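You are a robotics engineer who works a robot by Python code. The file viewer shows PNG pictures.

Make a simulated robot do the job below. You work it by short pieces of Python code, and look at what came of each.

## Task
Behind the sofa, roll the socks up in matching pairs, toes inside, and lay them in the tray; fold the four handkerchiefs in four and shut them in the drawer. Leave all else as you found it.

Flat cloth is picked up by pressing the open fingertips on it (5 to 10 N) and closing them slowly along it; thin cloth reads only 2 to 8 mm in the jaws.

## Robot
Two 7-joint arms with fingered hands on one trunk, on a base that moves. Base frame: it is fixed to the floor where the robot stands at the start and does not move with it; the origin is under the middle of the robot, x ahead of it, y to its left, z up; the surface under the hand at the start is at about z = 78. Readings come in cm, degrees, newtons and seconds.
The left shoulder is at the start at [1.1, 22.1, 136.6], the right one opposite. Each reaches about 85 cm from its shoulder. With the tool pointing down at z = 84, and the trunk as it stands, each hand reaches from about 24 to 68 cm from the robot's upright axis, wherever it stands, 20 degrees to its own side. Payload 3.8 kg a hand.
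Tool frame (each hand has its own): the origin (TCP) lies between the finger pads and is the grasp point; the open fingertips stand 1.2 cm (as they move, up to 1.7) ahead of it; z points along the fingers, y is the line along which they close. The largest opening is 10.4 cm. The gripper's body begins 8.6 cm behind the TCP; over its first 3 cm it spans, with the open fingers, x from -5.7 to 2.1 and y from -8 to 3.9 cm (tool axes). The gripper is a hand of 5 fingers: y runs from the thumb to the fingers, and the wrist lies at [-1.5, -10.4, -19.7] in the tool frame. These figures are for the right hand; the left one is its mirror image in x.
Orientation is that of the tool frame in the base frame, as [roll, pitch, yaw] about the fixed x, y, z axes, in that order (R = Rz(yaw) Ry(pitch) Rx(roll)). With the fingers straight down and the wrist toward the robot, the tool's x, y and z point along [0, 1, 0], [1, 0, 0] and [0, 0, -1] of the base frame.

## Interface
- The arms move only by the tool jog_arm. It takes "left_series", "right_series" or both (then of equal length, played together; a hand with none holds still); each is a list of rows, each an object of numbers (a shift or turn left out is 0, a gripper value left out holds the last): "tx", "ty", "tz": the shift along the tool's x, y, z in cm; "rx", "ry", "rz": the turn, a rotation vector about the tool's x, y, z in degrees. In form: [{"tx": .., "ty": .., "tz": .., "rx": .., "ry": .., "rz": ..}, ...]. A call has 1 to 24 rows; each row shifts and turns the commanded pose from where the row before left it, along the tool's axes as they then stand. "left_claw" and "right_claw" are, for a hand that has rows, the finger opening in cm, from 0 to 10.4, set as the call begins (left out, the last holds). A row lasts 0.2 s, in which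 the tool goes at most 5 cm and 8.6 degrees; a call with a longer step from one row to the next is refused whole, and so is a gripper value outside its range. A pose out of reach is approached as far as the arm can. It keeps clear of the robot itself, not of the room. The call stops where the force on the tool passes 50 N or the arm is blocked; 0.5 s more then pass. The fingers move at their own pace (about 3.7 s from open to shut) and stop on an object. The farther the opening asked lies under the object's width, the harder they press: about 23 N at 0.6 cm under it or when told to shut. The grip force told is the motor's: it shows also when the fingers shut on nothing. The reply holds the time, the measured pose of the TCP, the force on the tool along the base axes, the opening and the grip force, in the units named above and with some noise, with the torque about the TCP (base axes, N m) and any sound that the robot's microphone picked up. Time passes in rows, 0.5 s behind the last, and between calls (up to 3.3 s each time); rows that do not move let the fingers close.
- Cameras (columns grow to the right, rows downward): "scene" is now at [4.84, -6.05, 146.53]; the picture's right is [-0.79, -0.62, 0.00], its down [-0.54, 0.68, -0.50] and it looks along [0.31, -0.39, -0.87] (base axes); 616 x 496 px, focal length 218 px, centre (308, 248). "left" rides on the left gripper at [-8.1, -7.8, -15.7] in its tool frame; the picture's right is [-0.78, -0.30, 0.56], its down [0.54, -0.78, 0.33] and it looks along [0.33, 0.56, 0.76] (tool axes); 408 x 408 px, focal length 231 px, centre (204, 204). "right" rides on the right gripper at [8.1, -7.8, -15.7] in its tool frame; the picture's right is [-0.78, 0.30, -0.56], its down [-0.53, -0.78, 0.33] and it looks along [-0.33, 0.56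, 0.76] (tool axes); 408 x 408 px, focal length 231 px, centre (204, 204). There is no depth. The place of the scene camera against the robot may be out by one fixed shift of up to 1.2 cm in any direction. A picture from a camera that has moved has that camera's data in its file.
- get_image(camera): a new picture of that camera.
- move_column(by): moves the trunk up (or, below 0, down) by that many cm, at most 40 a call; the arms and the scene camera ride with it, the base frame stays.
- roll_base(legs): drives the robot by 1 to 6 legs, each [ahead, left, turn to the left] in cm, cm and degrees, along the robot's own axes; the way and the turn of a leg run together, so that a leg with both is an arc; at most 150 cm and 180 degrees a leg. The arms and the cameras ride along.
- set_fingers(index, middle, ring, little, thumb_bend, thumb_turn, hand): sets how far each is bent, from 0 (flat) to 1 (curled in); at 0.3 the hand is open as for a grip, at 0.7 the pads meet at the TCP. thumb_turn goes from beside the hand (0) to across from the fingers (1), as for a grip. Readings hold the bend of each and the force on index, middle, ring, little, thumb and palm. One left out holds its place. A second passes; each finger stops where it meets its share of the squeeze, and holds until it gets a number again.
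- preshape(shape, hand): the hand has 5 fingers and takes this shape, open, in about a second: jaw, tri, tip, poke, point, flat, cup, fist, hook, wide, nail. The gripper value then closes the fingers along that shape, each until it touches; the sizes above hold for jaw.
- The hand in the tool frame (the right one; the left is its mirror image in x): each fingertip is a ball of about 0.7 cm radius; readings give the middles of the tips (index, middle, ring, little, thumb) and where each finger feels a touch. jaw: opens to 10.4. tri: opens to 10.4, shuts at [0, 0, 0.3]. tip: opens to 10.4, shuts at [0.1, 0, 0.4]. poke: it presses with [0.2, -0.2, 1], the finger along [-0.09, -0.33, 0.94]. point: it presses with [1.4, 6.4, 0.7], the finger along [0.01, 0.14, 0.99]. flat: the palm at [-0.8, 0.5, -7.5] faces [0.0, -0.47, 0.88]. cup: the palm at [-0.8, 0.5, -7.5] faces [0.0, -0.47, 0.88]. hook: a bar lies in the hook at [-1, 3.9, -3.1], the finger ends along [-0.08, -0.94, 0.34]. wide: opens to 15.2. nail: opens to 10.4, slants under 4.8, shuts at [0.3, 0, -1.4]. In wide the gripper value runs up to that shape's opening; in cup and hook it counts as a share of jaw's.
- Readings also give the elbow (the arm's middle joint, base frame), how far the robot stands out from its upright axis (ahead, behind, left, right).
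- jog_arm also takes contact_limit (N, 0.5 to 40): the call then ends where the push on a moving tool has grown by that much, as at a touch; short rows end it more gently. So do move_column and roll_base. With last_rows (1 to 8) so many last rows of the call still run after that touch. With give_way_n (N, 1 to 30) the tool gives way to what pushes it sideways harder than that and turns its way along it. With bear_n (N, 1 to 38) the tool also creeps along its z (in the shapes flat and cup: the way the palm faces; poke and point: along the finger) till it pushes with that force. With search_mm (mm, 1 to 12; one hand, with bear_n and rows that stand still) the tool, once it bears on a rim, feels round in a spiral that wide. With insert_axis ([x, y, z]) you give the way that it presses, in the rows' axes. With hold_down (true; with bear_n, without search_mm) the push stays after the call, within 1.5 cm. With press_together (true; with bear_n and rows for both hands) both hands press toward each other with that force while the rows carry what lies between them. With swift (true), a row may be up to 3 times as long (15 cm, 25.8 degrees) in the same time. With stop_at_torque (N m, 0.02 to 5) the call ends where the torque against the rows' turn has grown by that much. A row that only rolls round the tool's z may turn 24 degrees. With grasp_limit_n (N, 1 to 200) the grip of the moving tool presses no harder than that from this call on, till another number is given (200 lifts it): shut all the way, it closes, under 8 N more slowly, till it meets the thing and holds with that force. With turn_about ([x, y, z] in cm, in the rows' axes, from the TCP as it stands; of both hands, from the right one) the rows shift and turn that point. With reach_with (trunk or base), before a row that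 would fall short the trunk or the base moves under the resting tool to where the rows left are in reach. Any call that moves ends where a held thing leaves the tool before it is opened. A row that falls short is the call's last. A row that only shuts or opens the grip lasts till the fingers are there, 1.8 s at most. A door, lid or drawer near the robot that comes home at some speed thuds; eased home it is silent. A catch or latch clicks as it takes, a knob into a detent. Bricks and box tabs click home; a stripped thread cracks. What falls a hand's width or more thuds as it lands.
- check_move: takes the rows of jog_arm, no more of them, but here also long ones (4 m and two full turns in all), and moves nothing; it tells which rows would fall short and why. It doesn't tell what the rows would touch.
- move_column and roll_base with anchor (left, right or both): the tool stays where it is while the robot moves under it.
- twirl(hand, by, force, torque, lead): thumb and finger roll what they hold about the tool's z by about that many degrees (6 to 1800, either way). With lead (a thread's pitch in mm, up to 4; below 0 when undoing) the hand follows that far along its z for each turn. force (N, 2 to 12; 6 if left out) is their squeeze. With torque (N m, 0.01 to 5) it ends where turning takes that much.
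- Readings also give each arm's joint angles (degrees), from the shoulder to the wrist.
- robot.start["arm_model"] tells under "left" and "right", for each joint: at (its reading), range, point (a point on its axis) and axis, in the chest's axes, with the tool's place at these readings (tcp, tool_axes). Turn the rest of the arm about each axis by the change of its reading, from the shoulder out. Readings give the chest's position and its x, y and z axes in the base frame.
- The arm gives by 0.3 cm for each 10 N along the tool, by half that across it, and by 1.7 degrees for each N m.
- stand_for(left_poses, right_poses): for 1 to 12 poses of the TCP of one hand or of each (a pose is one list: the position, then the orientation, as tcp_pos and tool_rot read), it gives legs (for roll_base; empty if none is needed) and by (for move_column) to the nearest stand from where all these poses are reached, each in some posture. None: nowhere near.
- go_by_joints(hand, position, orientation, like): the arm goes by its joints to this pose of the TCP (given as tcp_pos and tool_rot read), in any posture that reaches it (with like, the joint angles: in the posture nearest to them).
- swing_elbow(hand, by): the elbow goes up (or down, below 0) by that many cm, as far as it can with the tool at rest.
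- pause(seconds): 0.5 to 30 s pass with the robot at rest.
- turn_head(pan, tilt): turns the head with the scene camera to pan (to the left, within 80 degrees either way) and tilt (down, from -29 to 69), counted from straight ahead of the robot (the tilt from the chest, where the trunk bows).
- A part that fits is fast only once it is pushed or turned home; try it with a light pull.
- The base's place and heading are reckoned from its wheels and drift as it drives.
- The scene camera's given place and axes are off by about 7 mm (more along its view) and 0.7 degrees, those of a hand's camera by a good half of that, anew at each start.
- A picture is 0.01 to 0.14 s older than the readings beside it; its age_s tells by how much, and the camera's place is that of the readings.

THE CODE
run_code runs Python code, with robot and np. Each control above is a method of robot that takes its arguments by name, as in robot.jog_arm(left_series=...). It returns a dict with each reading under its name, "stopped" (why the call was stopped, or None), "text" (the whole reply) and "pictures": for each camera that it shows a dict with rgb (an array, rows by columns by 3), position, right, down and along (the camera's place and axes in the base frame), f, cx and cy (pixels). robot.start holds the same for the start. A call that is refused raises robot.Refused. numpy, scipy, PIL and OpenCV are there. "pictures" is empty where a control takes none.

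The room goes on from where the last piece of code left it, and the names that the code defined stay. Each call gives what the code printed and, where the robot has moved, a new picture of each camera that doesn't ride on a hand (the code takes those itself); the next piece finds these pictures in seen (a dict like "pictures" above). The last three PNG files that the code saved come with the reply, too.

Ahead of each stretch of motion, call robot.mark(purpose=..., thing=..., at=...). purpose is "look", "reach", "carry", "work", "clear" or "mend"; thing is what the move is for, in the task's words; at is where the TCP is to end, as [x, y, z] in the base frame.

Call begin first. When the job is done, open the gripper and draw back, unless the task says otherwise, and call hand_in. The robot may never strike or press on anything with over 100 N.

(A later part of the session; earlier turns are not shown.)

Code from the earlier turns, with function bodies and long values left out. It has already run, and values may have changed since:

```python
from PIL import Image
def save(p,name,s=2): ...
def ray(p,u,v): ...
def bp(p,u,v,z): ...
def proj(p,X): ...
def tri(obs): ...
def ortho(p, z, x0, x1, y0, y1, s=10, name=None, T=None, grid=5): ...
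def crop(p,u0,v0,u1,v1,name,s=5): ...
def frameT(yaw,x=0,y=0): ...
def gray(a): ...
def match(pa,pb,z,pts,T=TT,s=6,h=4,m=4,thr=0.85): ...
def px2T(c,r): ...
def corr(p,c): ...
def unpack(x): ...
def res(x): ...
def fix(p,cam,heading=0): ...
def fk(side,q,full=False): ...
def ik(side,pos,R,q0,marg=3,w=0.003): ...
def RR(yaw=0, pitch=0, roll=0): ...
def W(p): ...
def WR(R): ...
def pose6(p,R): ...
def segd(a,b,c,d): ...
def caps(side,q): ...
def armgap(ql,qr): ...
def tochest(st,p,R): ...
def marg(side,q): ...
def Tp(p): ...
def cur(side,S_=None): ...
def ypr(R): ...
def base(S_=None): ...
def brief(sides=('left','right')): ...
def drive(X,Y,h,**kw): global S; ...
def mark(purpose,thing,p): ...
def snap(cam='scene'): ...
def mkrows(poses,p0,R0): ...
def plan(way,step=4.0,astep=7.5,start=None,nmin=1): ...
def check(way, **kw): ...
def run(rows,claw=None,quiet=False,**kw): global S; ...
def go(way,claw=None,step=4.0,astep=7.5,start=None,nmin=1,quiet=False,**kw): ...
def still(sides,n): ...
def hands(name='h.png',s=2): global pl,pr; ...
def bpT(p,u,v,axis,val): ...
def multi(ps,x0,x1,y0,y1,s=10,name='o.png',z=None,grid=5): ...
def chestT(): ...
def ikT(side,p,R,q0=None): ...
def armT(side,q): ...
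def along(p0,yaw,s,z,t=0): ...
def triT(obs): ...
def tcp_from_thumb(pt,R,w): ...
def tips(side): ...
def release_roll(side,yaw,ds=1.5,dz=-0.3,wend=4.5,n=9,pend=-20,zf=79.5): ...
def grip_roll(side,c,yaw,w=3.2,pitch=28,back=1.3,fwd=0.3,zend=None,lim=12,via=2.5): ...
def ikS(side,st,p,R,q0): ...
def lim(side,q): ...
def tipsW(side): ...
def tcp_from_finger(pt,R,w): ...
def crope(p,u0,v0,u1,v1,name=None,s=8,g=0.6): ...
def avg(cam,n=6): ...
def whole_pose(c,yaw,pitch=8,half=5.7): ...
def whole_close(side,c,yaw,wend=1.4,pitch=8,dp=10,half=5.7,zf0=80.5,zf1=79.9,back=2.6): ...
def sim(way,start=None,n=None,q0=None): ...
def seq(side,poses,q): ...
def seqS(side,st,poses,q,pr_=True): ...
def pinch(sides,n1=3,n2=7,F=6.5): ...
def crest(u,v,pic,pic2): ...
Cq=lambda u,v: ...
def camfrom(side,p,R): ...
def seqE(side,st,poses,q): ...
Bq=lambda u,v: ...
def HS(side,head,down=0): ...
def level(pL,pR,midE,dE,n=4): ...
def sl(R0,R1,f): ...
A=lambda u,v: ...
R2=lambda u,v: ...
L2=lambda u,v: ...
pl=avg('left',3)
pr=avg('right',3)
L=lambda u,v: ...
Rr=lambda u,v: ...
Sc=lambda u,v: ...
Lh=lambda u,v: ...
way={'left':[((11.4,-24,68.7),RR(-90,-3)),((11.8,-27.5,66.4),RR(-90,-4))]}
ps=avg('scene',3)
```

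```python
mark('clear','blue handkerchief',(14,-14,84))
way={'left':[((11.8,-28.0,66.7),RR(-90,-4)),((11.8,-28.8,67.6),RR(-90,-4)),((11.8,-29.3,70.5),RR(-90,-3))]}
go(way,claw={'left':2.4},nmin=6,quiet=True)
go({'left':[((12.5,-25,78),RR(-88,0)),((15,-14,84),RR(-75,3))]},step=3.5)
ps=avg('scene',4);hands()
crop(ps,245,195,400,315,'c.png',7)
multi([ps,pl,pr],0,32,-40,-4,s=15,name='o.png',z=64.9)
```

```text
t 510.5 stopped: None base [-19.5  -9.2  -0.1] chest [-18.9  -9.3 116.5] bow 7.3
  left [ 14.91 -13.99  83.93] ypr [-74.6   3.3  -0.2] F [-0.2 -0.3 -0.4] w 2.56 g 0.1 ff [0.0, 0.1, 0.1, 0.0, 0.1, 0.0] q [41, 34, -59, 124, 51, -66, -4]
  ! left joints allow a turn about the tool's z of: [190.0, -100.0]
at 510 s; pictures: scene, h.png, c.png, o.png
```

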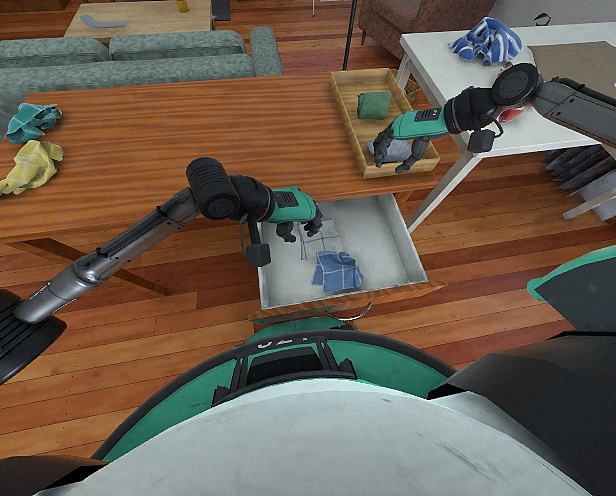

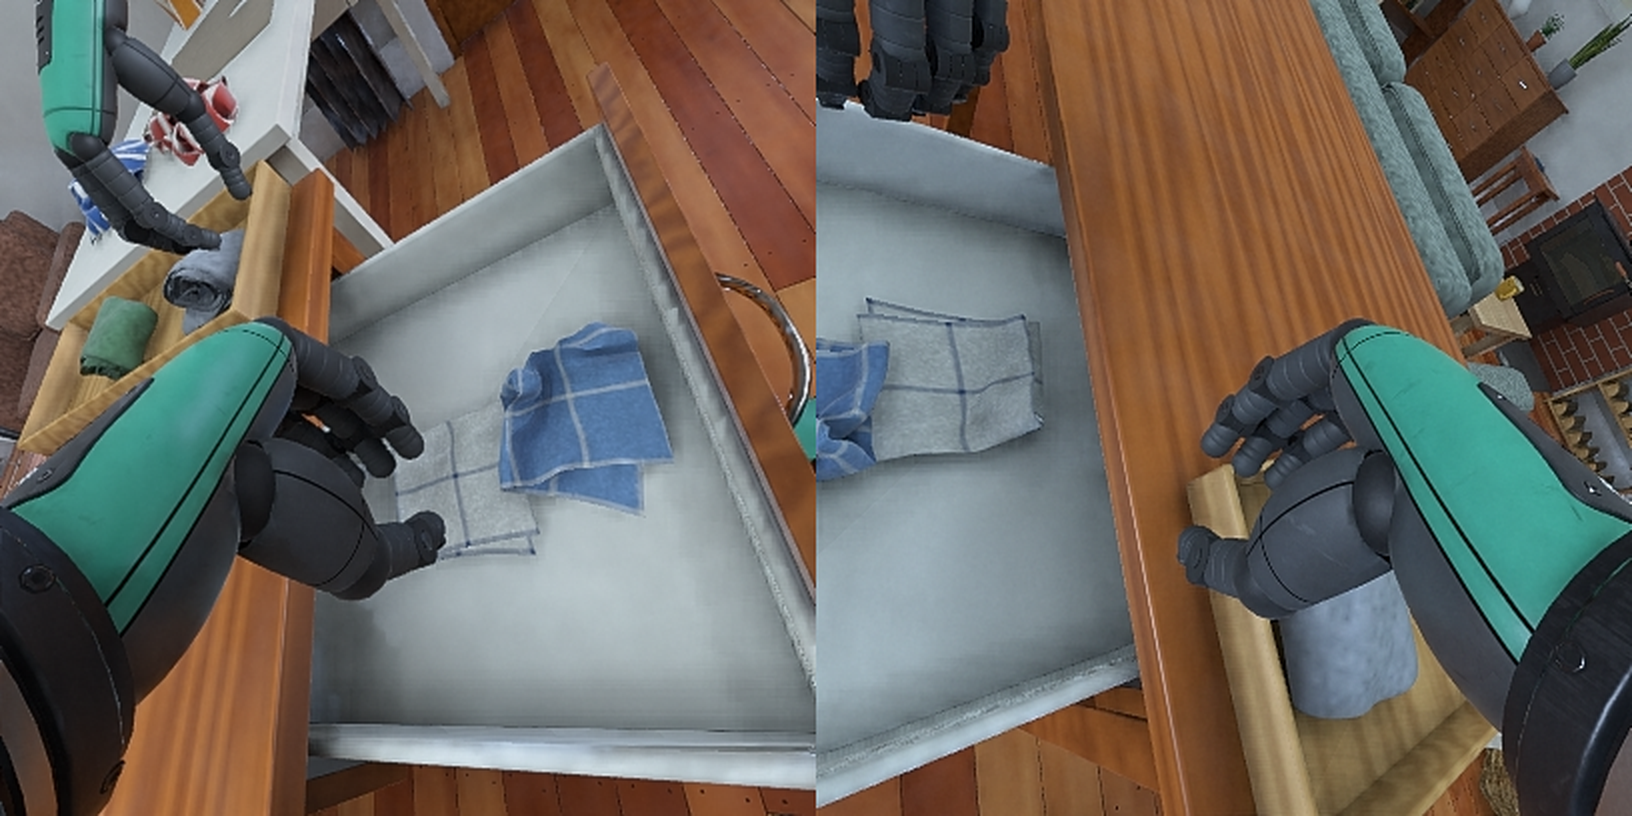

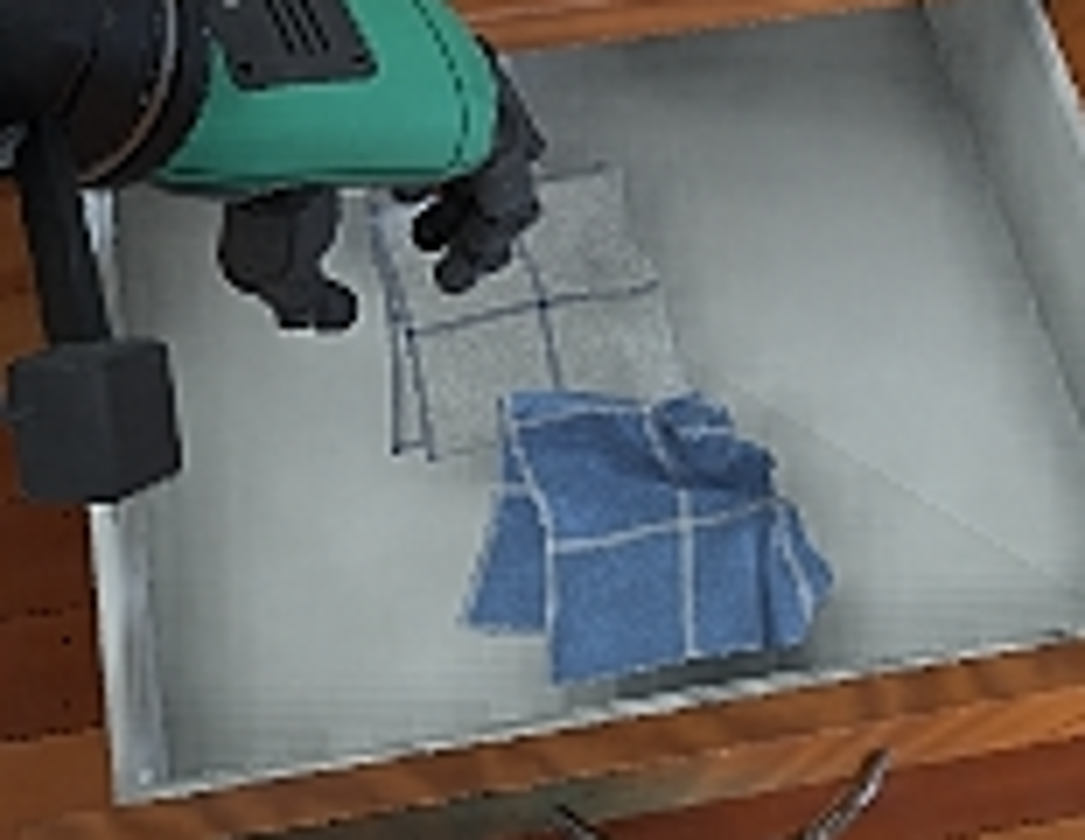

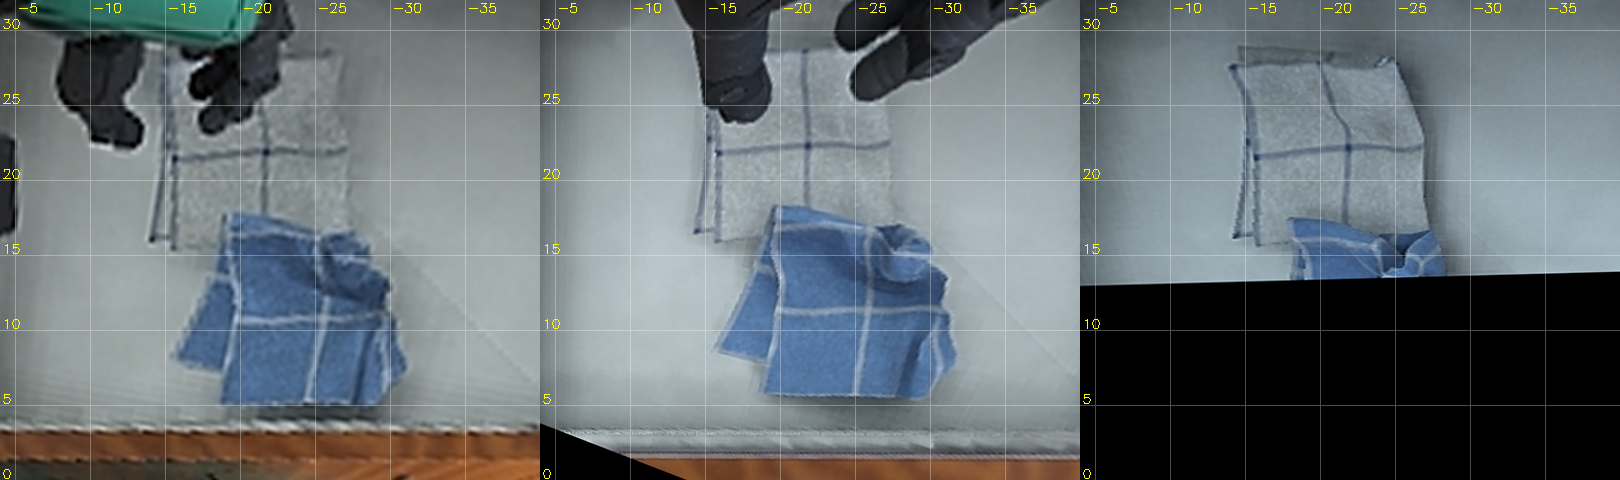

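```python
pl=avg('left',6);pr=avg('right',6);ps=avg('scene',8)
crop(pl,235,145,355,275,'a.png',9)
crop(pr,0,150,70,260,'b.png',9)
crop(ps,300,240,375,305,'c.png',14)
```

```text
at 510 s; pictures: a.png, b.png, c.png
```

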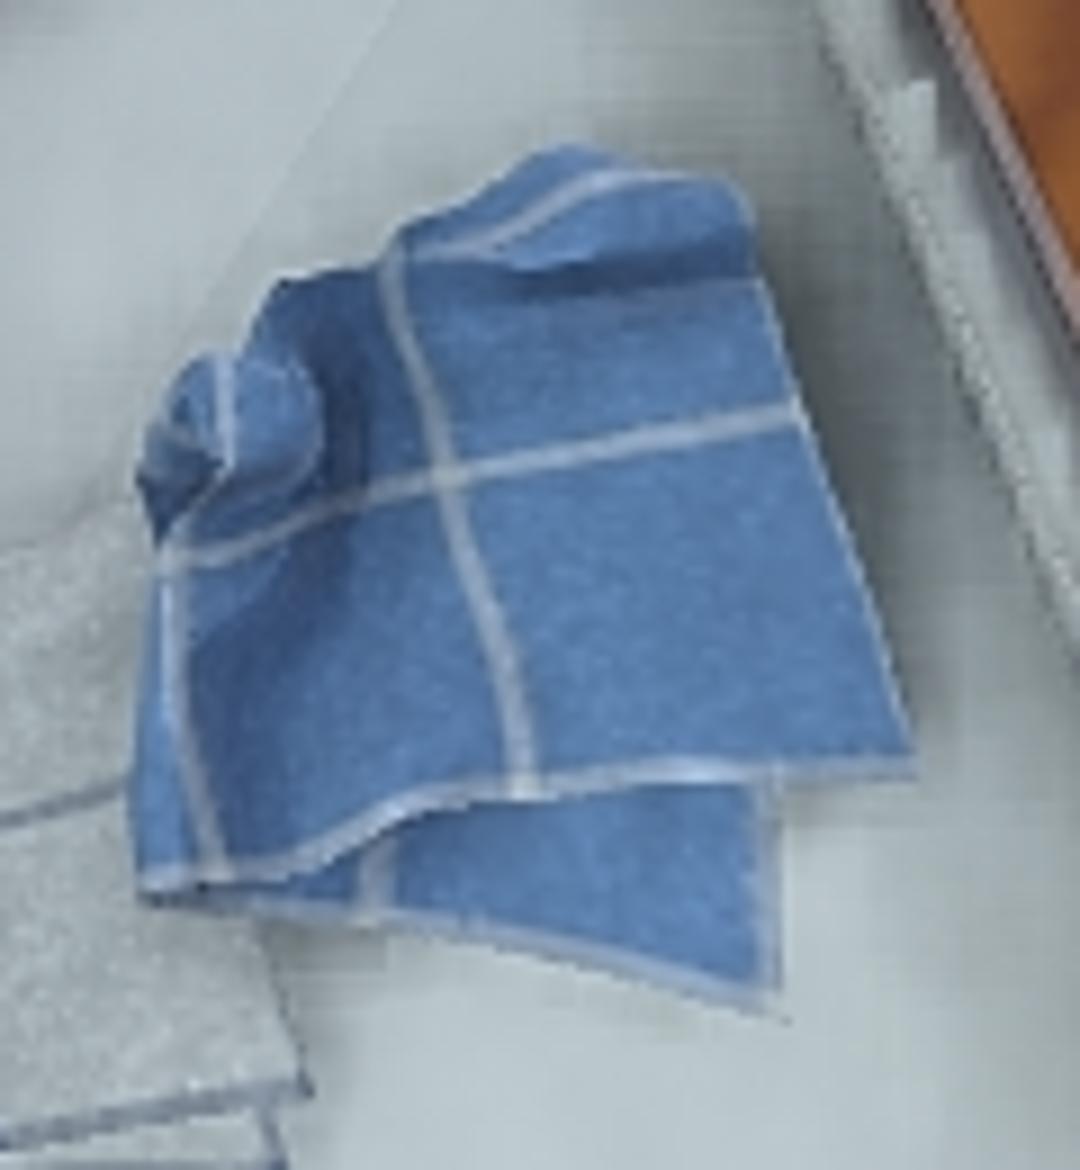

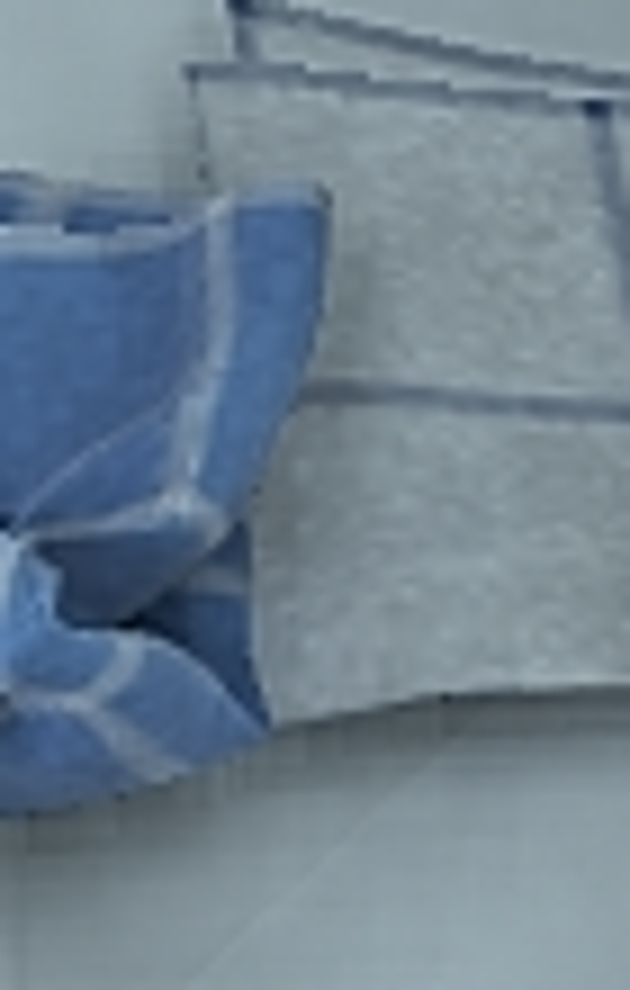

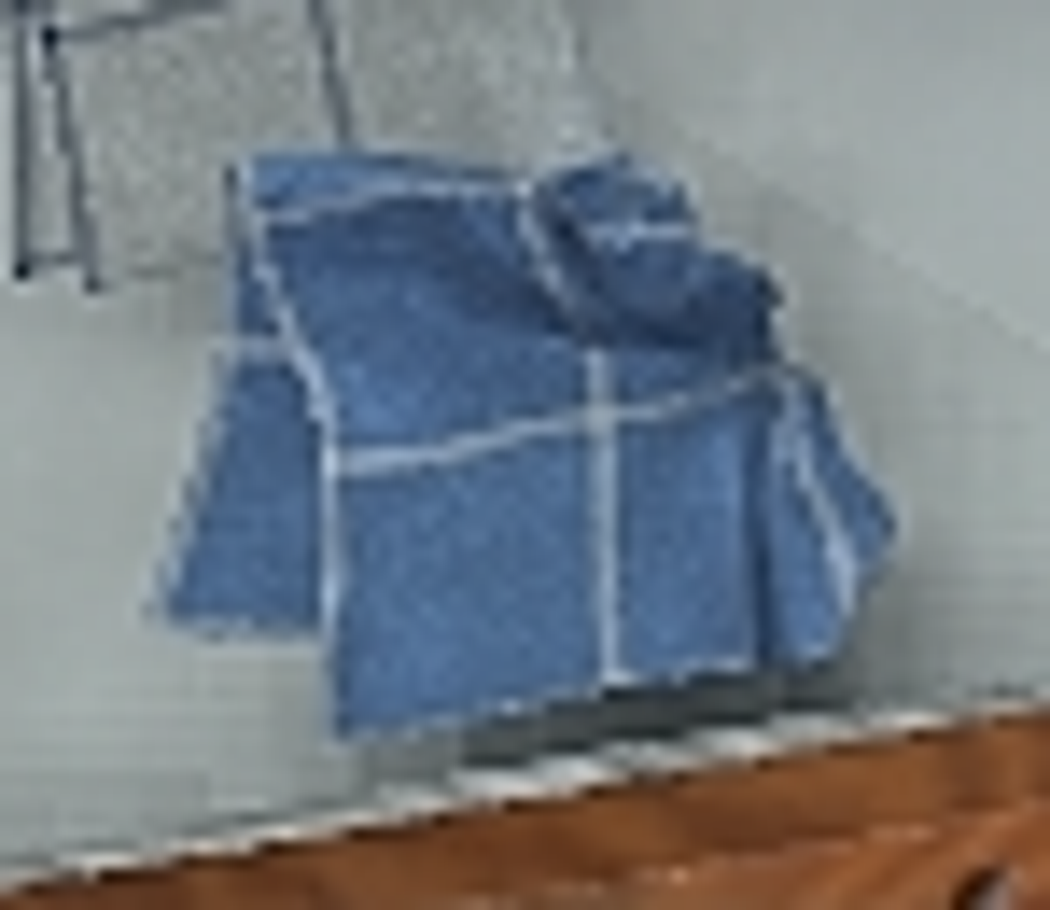

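```python
La=lambda u,v:(pl,235+u/9,145+v/9)
Rb=lambda u,v:(pr,u/9,150+v/9)
Sc=lambda u,v:(ps,300+u/14,240+v/14)
for n,o in dict(top=[La(915,765),Sc(335,742)],second=[La(782,1015),Sc(152,612)],foldc=[La(142,890),Sc(238,160),Rb(325,190)],cross=[La(445,478),Sc(600,415)],qedge=[La(800,412),Sc(612,682)],qend=[La(522,795),Sc(335,467)],
  fq=[La(178,558),Sc(527,190),Rb(185,505)],midq=[La(398,255),Sc(775,372)],bump=[La(228,455),Sc(600,232)],midedge=[La(735,185),Sc(840,630)],whitec=[La(305,1092),Sc(92,288),Rb(190,70)]).items(): print(n,*triT(o))
```

```text
top [  5.66 -19.1   63.11] 2.4
second [  8.65 -15.67  63.86] 0.9
foldc [ 17.3  -18.96  66.84] 1.3
cross [ 11.1  -25.65  64.98] 1.9
qedge [  5.44 -24.48  65.43] 2.3
qend [ 11.5  -20.24  63.12] 2.2
fq [ 15.52 -24.64  67.25] 1.2
midq [ 10.47 -28.61  67.82] 1.4
bump [ 13.93 -25.73  68.19] 1.6
midedge [  5.42 -29.12  65.53] 0.2
whitec [ 15.73 -15.65  64.74] 2.1
at 510 s; pictures: none, as the robot has not moved
```

```python
mark('reach','yellow handkerchief',(37.4,30.2,84))
b=base()
S=robot.roll_base(legs=[[0,float(26-b[1]),0],[float(3-b[0]),9.0,0]]);brief()
S=robot.turn_head(pan=15,tilt=54)
ps=avg('scene',8)
Image.fromarray(ps['rgb'].astype('uint8')).resize((1232,992),Image.LANCZOS).save('s.png')
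multi([ps],30,85,35,75,s=18,name='o.png',z=79)
```

```text
t 514.9 stopped: None base [ 3.1 35.9 -0.2] chest [  4.   35.7 116.5] bow 7.3
  left [37.85 30.82 83.92] ypr [-74.8   3.2  -0.1] F [-0.2 -0.2  0. ] w 2.56 g 0.0 ff [0.0, 0.0, 0.1, 0.0, 0.1, 0.0] q [41, 34, -59, 124, 51, -66, -4]
  right [49.89  8.13 88.06] ypr [54.9  3.9 -0.2] F [ 0.6 -0.2  0.1] w 3.01 g 0.0 ff [0.0, 0.0, 0.0, 0.1, 0.1, 0.1] q [41, 78, -43, 110, 101, -50, -37]
at 516 s; pictures: scene, s.png, o.png
```

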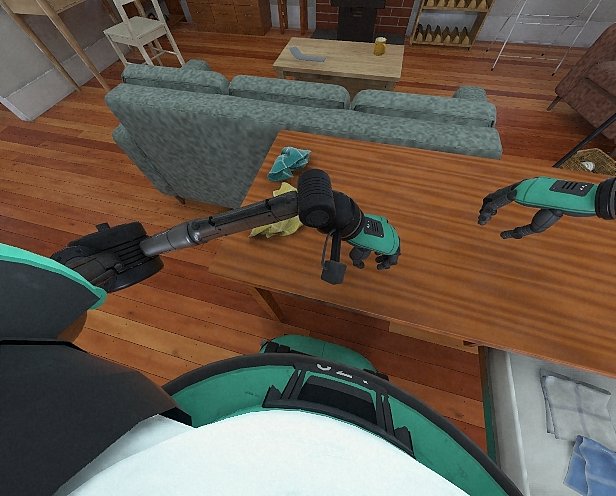

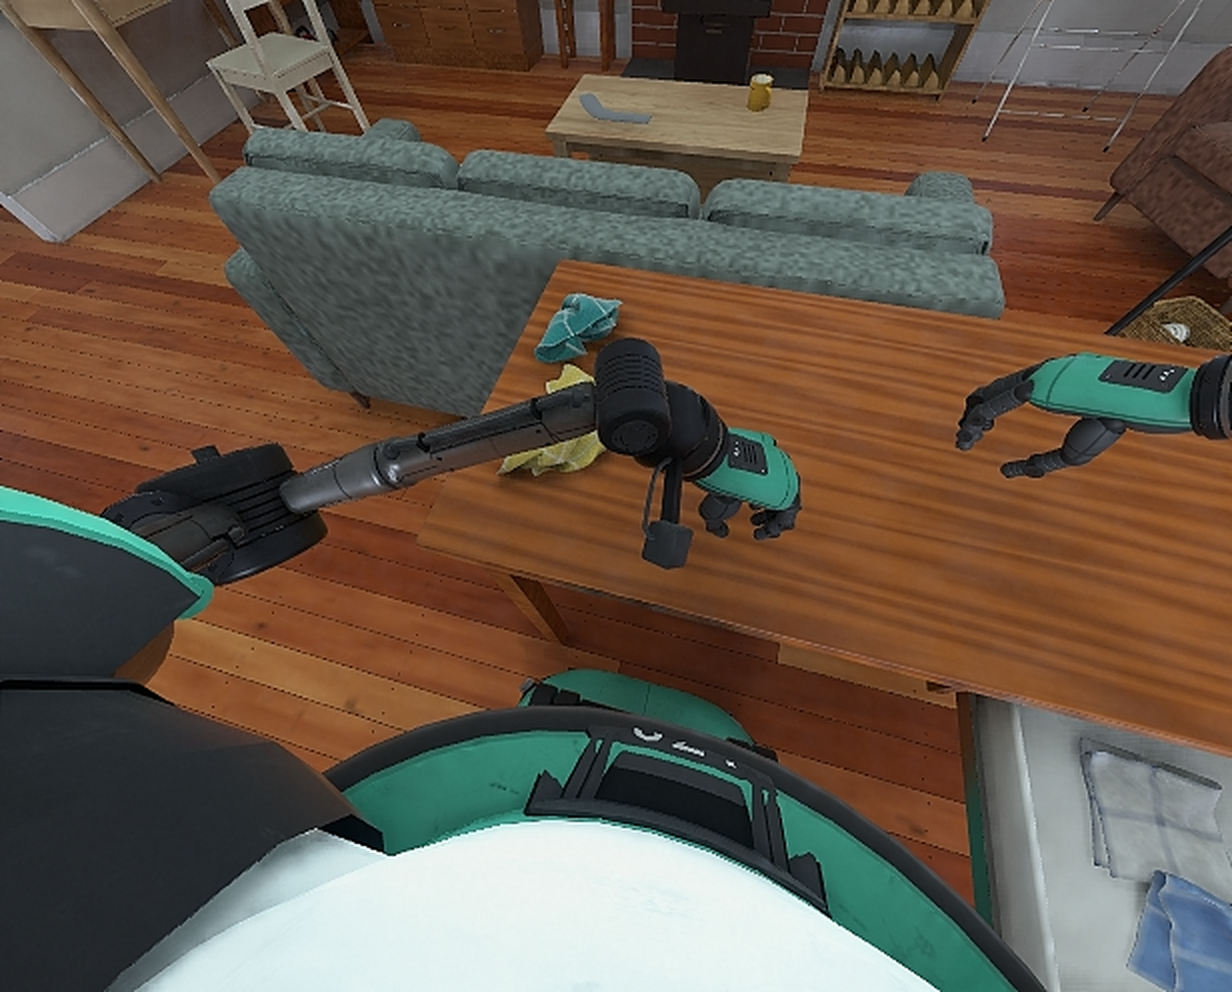

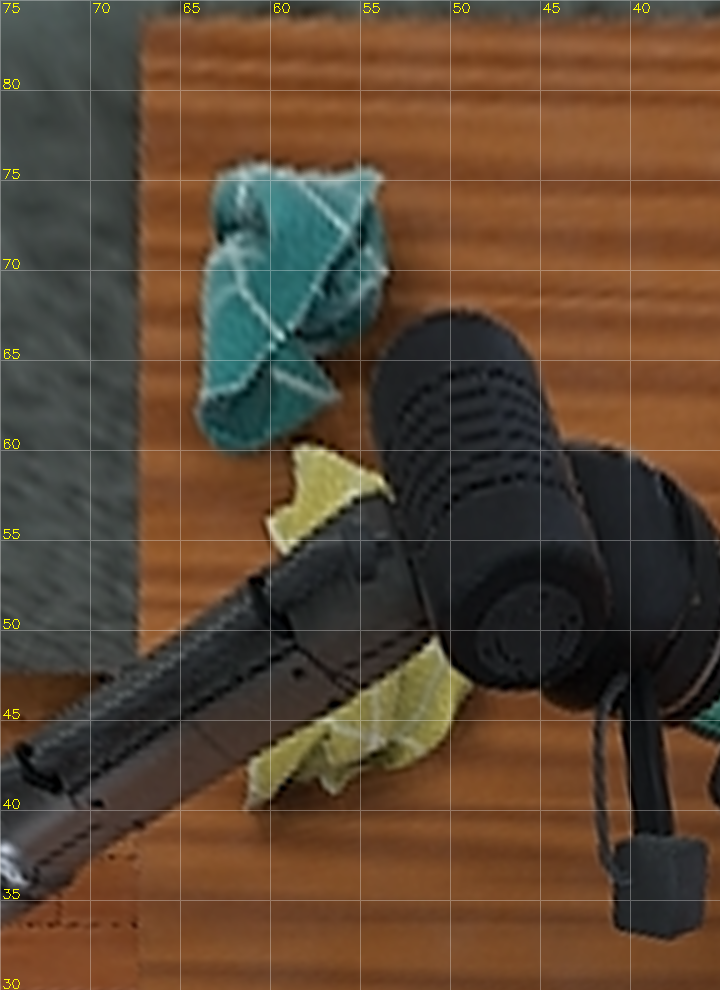

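```python
mark('reach','yellow handkerchief',(39.5,61,87))
way={'left':[((38,45,89),RR(-48,3)),((38.5,60.5,88),RR(-25,3))],'right':[((47,14,91),RR(45,5)),((44,20,94),RR(35,6))]}
Q=sim(way,n=3)
go(way)
ps=avg('scene',6);pl=avg('left',3);pr=avg('right',3)
im=Image.fromarray(np.hstack([pl['rgb'],pr['rgb']]).astype('uint8'));im.resize((im.width*2,im.height*2),Image.LANCZOS).save('h.png')
crop(ps,230,130,340,260,'c.png',8)
```

```text
0 l [38. 34. 86.] e0.0 14j4 [ 39  40 -55 130  50 -68   3] r [49. 10. 89.] e0.0 30j4 [ 41  80 -43 114  97 -47 -30] gap 19.9
 3 l [38. 45. 89.] e1.2 3j4 [ 35  64 -44 141  56 -62  18] r [47. 14. 91.] e0.0 17j4 [ 41  82 -43 127  82 -45  -5] gap 25.4
 6 l [38. 57. 89.] e2.0 3j4 [ 51  95 -63 141  65 -38  24] r [45. 19. 93.] e0.0 7j4 [ 43  79 -42 137  66 -51  21] gap 31.5
 7 l [38. 60. 88.] e1.6 3j4 [ 55 102 -70 141  63 -33  27] r [44. 20. 94.] e0.0 4j4 [ 43  77 -42 140  61 -55  28] gap 32.2
t 517.6 stopped: None base [ 3.1 35.9 -0.2] chest [  4.1  35.7 116.5] bow 7.3
  left [38.14 44.79 88.89] ypr [-48.3   3.   -0.2] F [-0.2 -0.4  0.2] w 2.56 g 0.0 ff [0.0, 0.0, 0.0, 0.1, 0.0, 0.0] q [29, 63, -40, 144, 51, -63, 19]
  right [46.94 14.05 91.01] ypr [44.8  5.   0.1] F [ 0.4 -0.7 -0.3] w 3.01 g 0.1 ff [0.0, 0.0, 0.0, 0.0, 0.0, 0.0] q [41, 82, -43, 127, 82, -45, -4]
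  ! left hand out of reach, approached as far as the arm can: row 4 (row 4: joint 4 at its end (1 is at the shoulder); short by 0.5 cm and 1.0 degrees)
  ! left joints allow a turn about the tool's z of: [210.0, 0.0]
  ! right joints allow a turn about the tool's z of: [150.0, -180.0]
at 518 s; pictures: scene, h.png, c.png
```

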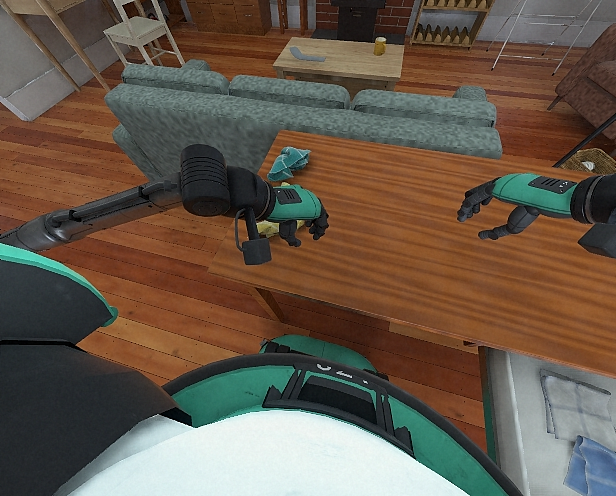

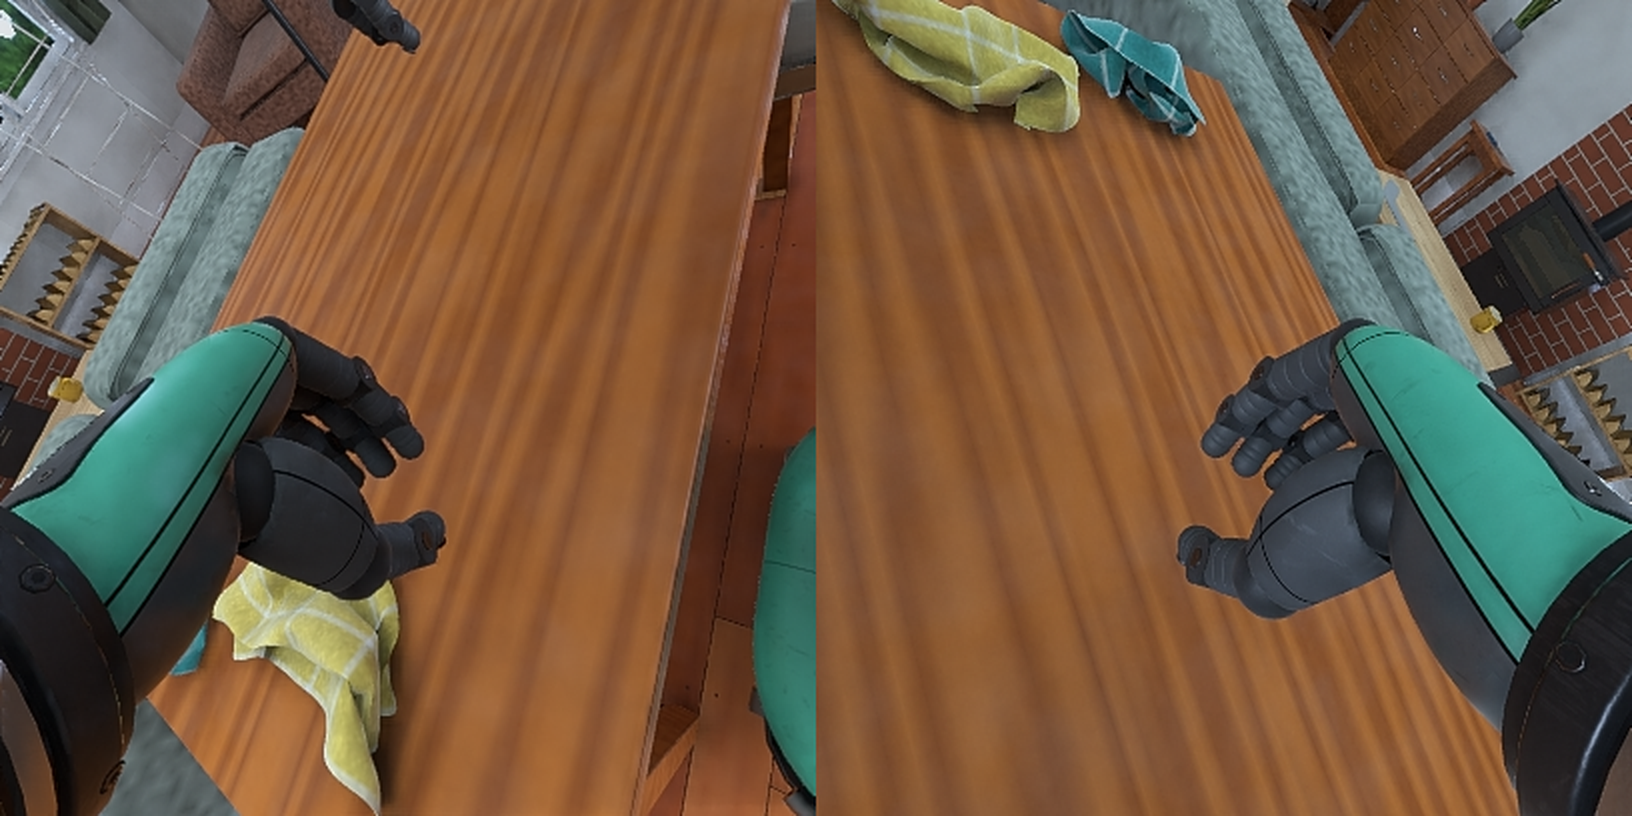

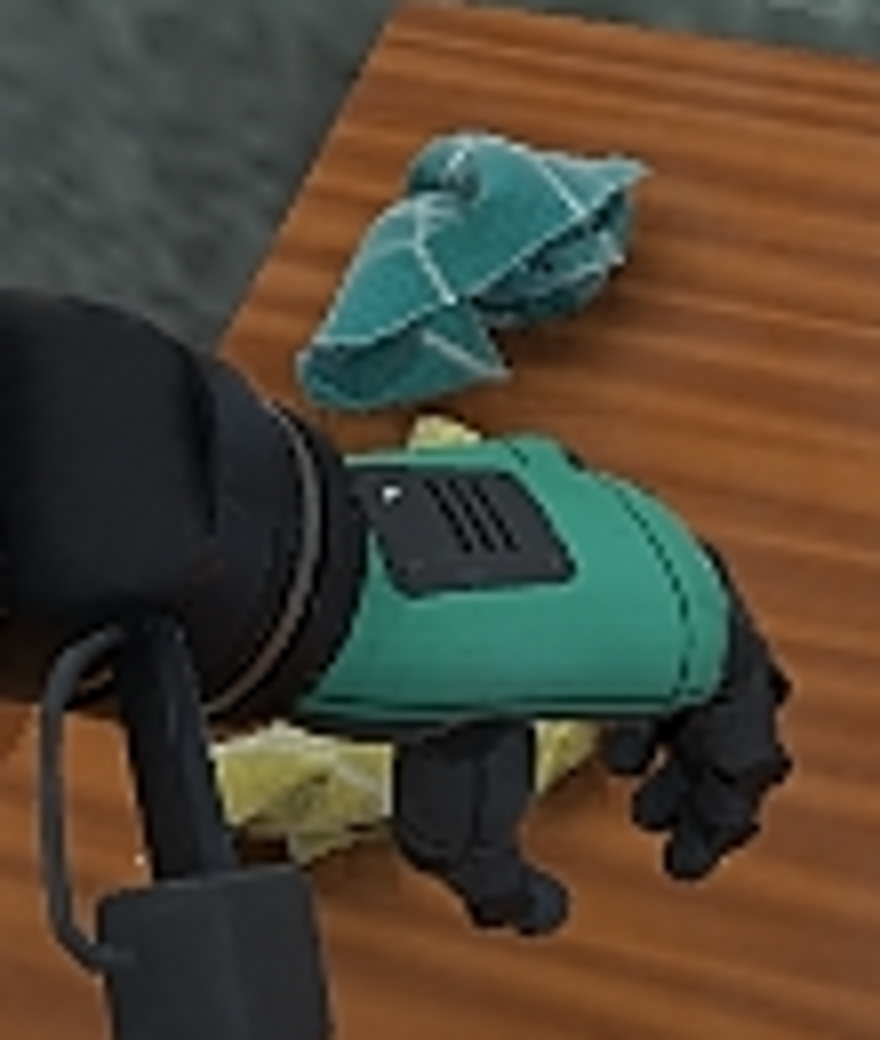

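```python
qL=np.array(S['left_joint angles']);qR=np.array(S['right_joint angles'])
A=np.array
for st in [(-5,36,0),(-8,36,0),(-11,36,0)]:
    print(st)
    for yw in (-36,0,30,54):
        seqS('left',st,[(A([38,55,88.]),RR(yw/2-18,3)),(A([40.5,61,84]),RR(yw,0)),(A([40.5,61,79.]),RR(yw,0)),(A([44,52,100.]),RR(yw/2,15)),(A([46,45,116.]),RR(-10,35))],qL)
crop(pl,80,270,230,408,'a.png',7)
crop(pr,0,0,210,80,'b.png',6)
```

```text
(-5, 36, 0)
   left 0.0/13j4 0.0/25j4 0.0/30j4 0.0/10j4 0.0/10j4 [ 65  39 -37 134  26 -90  49]
   left 0.0/8j4 0.0/16j4 0.0/21j4 0.0/9j4 0.0/10j4 [ 64  38 -36 134  26 -90  48]
   left 0.0/6j4 0.0/17j4 0.0/22j4 0.0/9j6 0.0/10j4 [ 63  36 -34 134  25 -91  46]
   left 0.0/6j4 0.0/3j6 0.0/10j6 0.0/3j6 0.0/10j4 [ 46   4 -17 134   3 -99  14]
(-8, 36, 0)
   left 0.0/19j4 0.0/31j4 0.0/36j4 0.0/17j4 0.0/15j4 [ 64  36 -36 129  25 -87  45]
   left 0.0/14j4 0.0/22j4 0.0/27j4 0.0/15j4 0.0/15j4 [ 65  36 -36 129  25 -87  45]
   left 0.0/12j4 0.0/23j6 0.0/28j4 0.0/12j6 0.0/15j4 [ 64  35 -35 129  24 -87  44]
   left 0.0/12j4 0.0/5j6 0.0/12j6 0.0/3j6 0.0/15j4 [ 51  14 -21 129  10 -94  23]
(-11, 36, 0)
   left 0.0/26j4 0.0/38j4 0.0/42j4 0.0/23j4 0.0/22j4 [ 65  33 -36 122  23 -83  41]
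   left 0.0/21j4 0.0/29j4 0.0/33j4 0.0/21j4 0.0/22j4 [ 66  34 -37 122  24 -83  43]
   left 0.0/19j4 0.0/24j6 0.0/30j6 0.0/15j6 0.0/22j4 [ 65  34 -36 122  24 -83  42]
   left 0.0/18j4 0.0/7j6 0.0/14j6 0.0/5j6 0.0/22j4 [ 65  34 -37 122  24 -83  42]
at 518 s; pictures: a.png, b.png
```

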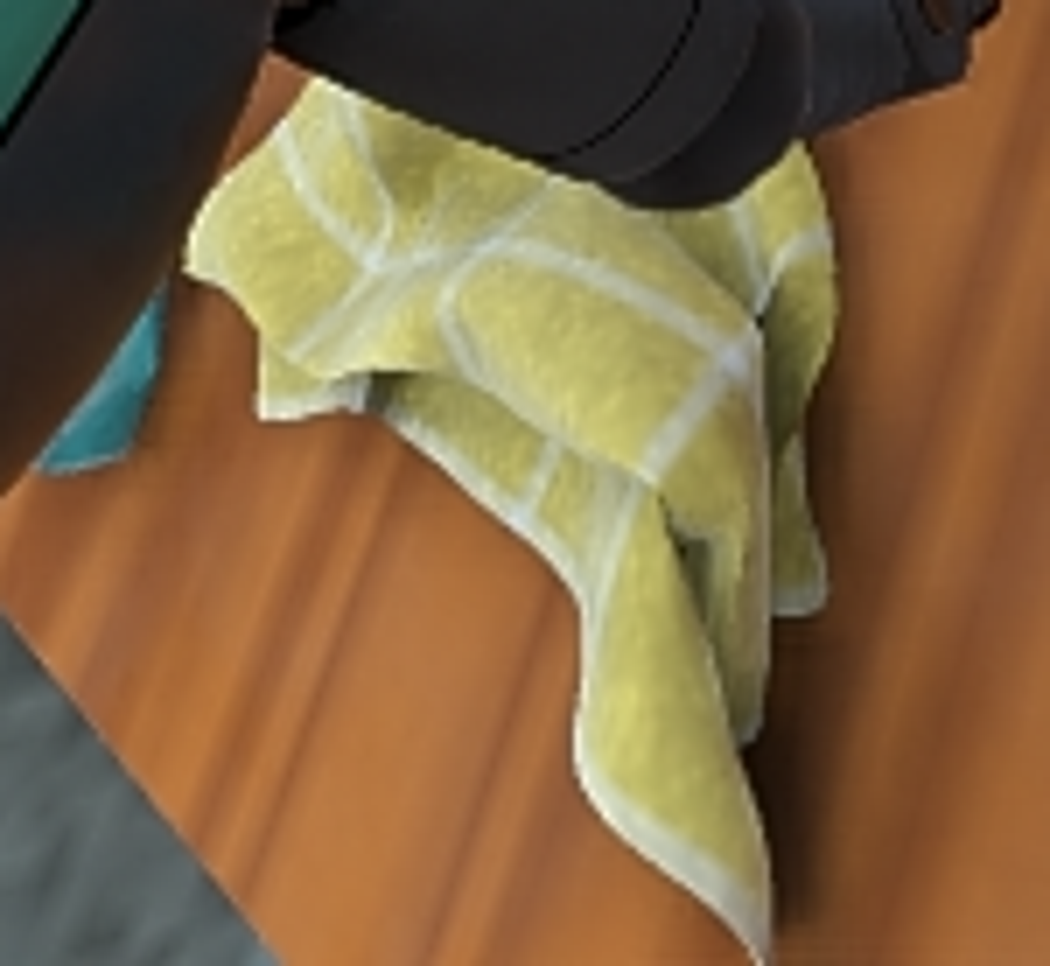

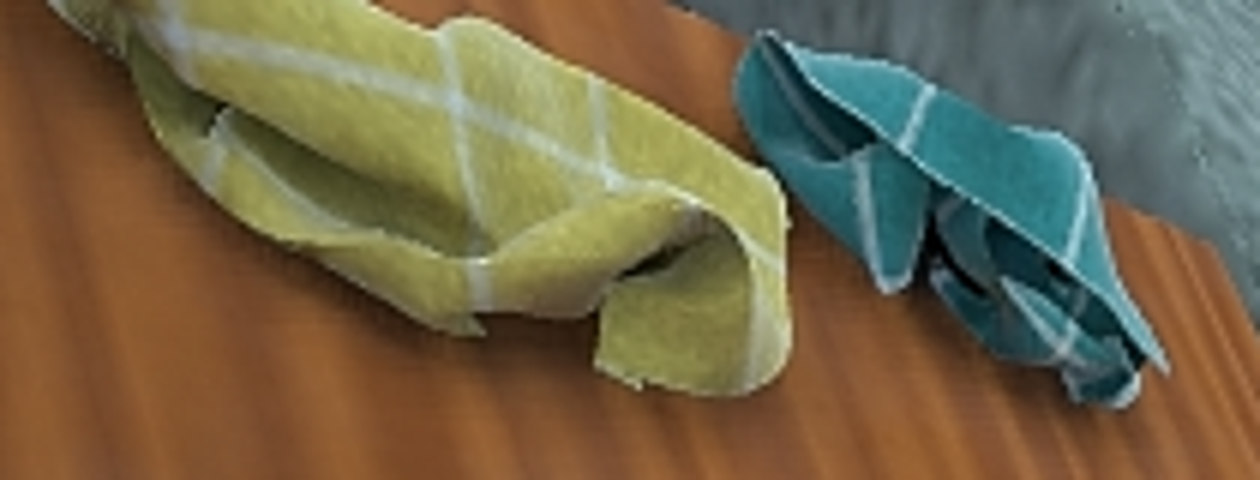

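```python
drive(-9,36,0)
way={'left':[((34,56,88.5),RR(-25,3)),((39,63.5,86),RR(-5,3))],'right':[((39,17,92.5),RR(40,5)),((42,21,94),RR(35,6))]}
Q=sim(way,n=3)
```

```text
t 519.2 stopped: None base [-9.  36.1 -0.1] chest [ -8.3  35.9 116.5] bow 7.2
  left [25.74 45.04 88.98] ypr [-48.2   3.1  -0.1] F [-0.5 -0.4 -0.2] w 2.56 g 0.0 ff [0.0, 0.1, 0.0, 0.0, 0.1, 0.0] q [29, 63, -40, 144, 51, -63, 19]
  right [34.66 14.43 91.14] ypr [45.   5.1  0. ] F [ 0.2 -0.5  0.1] w 3.01 g 0.0 ff [0.0, 0.0, 0.0, 0.0, 0.0, 0.0] q [41, 82, -43, 126, 82, -45, -5]
 0 l [28. 48. 89.] e0.2 3j4 [ 29  67 -38 141  53 -60  21] r [36. 15. 91.] e0.0 19j4 [ 43  79 -43 125  80 -47  -2] gap 27.5
 3 l [34. 56. 88.] e0.0 11j4 [ 26  74 -32 133  51 -56  31] r [39. 17. 93.] e0.0 23j4 [ 48  69 -44 121  72 -55   6] gap 30.4
 6 l [39. 64. 86.] e0.0 21j4 [ 24  72 -31 123  42 -58  44] r [42. 21. 94.] e0.0 26j4 [ 54  58 -47 118  62 -62  16] gap 29.8
 6 l [39. 64. 86.] e0.0 21j4 [ 24  72 -31 123  42 -58  44] r [42. 21. 94.] e0.0 26j4 [ 54  58 -47 118  62 -62  16] gap 29.8
at 519 s; pictures: scene
```

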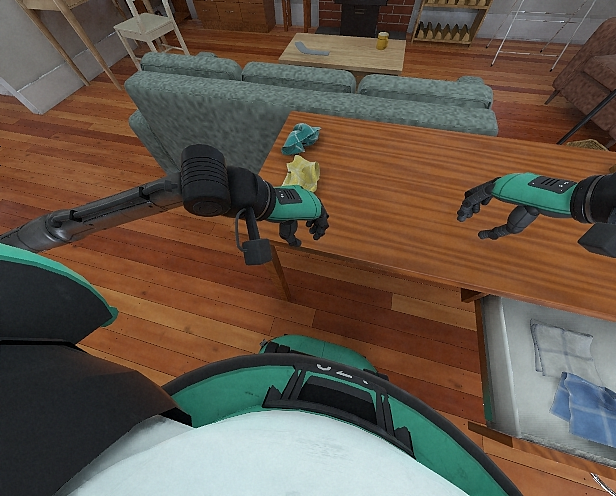

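```python
way={'left':[((34,56,88.5),RR(-25,3)),((39,63.5,86),RR(-5,3))],'right':[((38,18,91),RR(50,5)),((40,22,90),RR(55,6))]}
go(way)
ps=avg('scene',6);pl=avg('left',3);pr=avg('right',3)
im=Image.fromarray(np.hstack([pl['rgb'],pr['rgb']]).astype('uint8'));im.resize((im.width*2,im.height*2),Image.LANCZOS).save('h.png')
crop(ps,230,110,340,240,'c.png',8)
```

```text
t 521.2 stopped: None base [-8.9 36.1 -0.1] chest [ -8.1  35.9 116.5] bow 7.3
  left [39.15 63.47 85.97] ypr [-5.1  3.  -0.1] F [-0.3 -0.4  0.1] w 2.56 g 0.1 ff [0.1, 0.0, 0.0, 0.1, 0.1, 0.0] q [23, 72, -29, 123, 42, -58, 43]
  right [40.13 21.96 89.95] ypr [55.1  5.8  0.2] F [ 0.4 -0.2 -0.1] w 3.01 g 0.0 ff [0.1, 0.1, 0.0, 0.1, 0.1, 0.0] q [50, 58, -47, 113, 77, -57, -13]
  ! left joints allow a turn about the tool's z of: [200.0, -70.0]
  ! right joints allow a turn about the tool's z of: [100.0, -170.0]
at 521 s; pictures: scene, h.png, c.png
```

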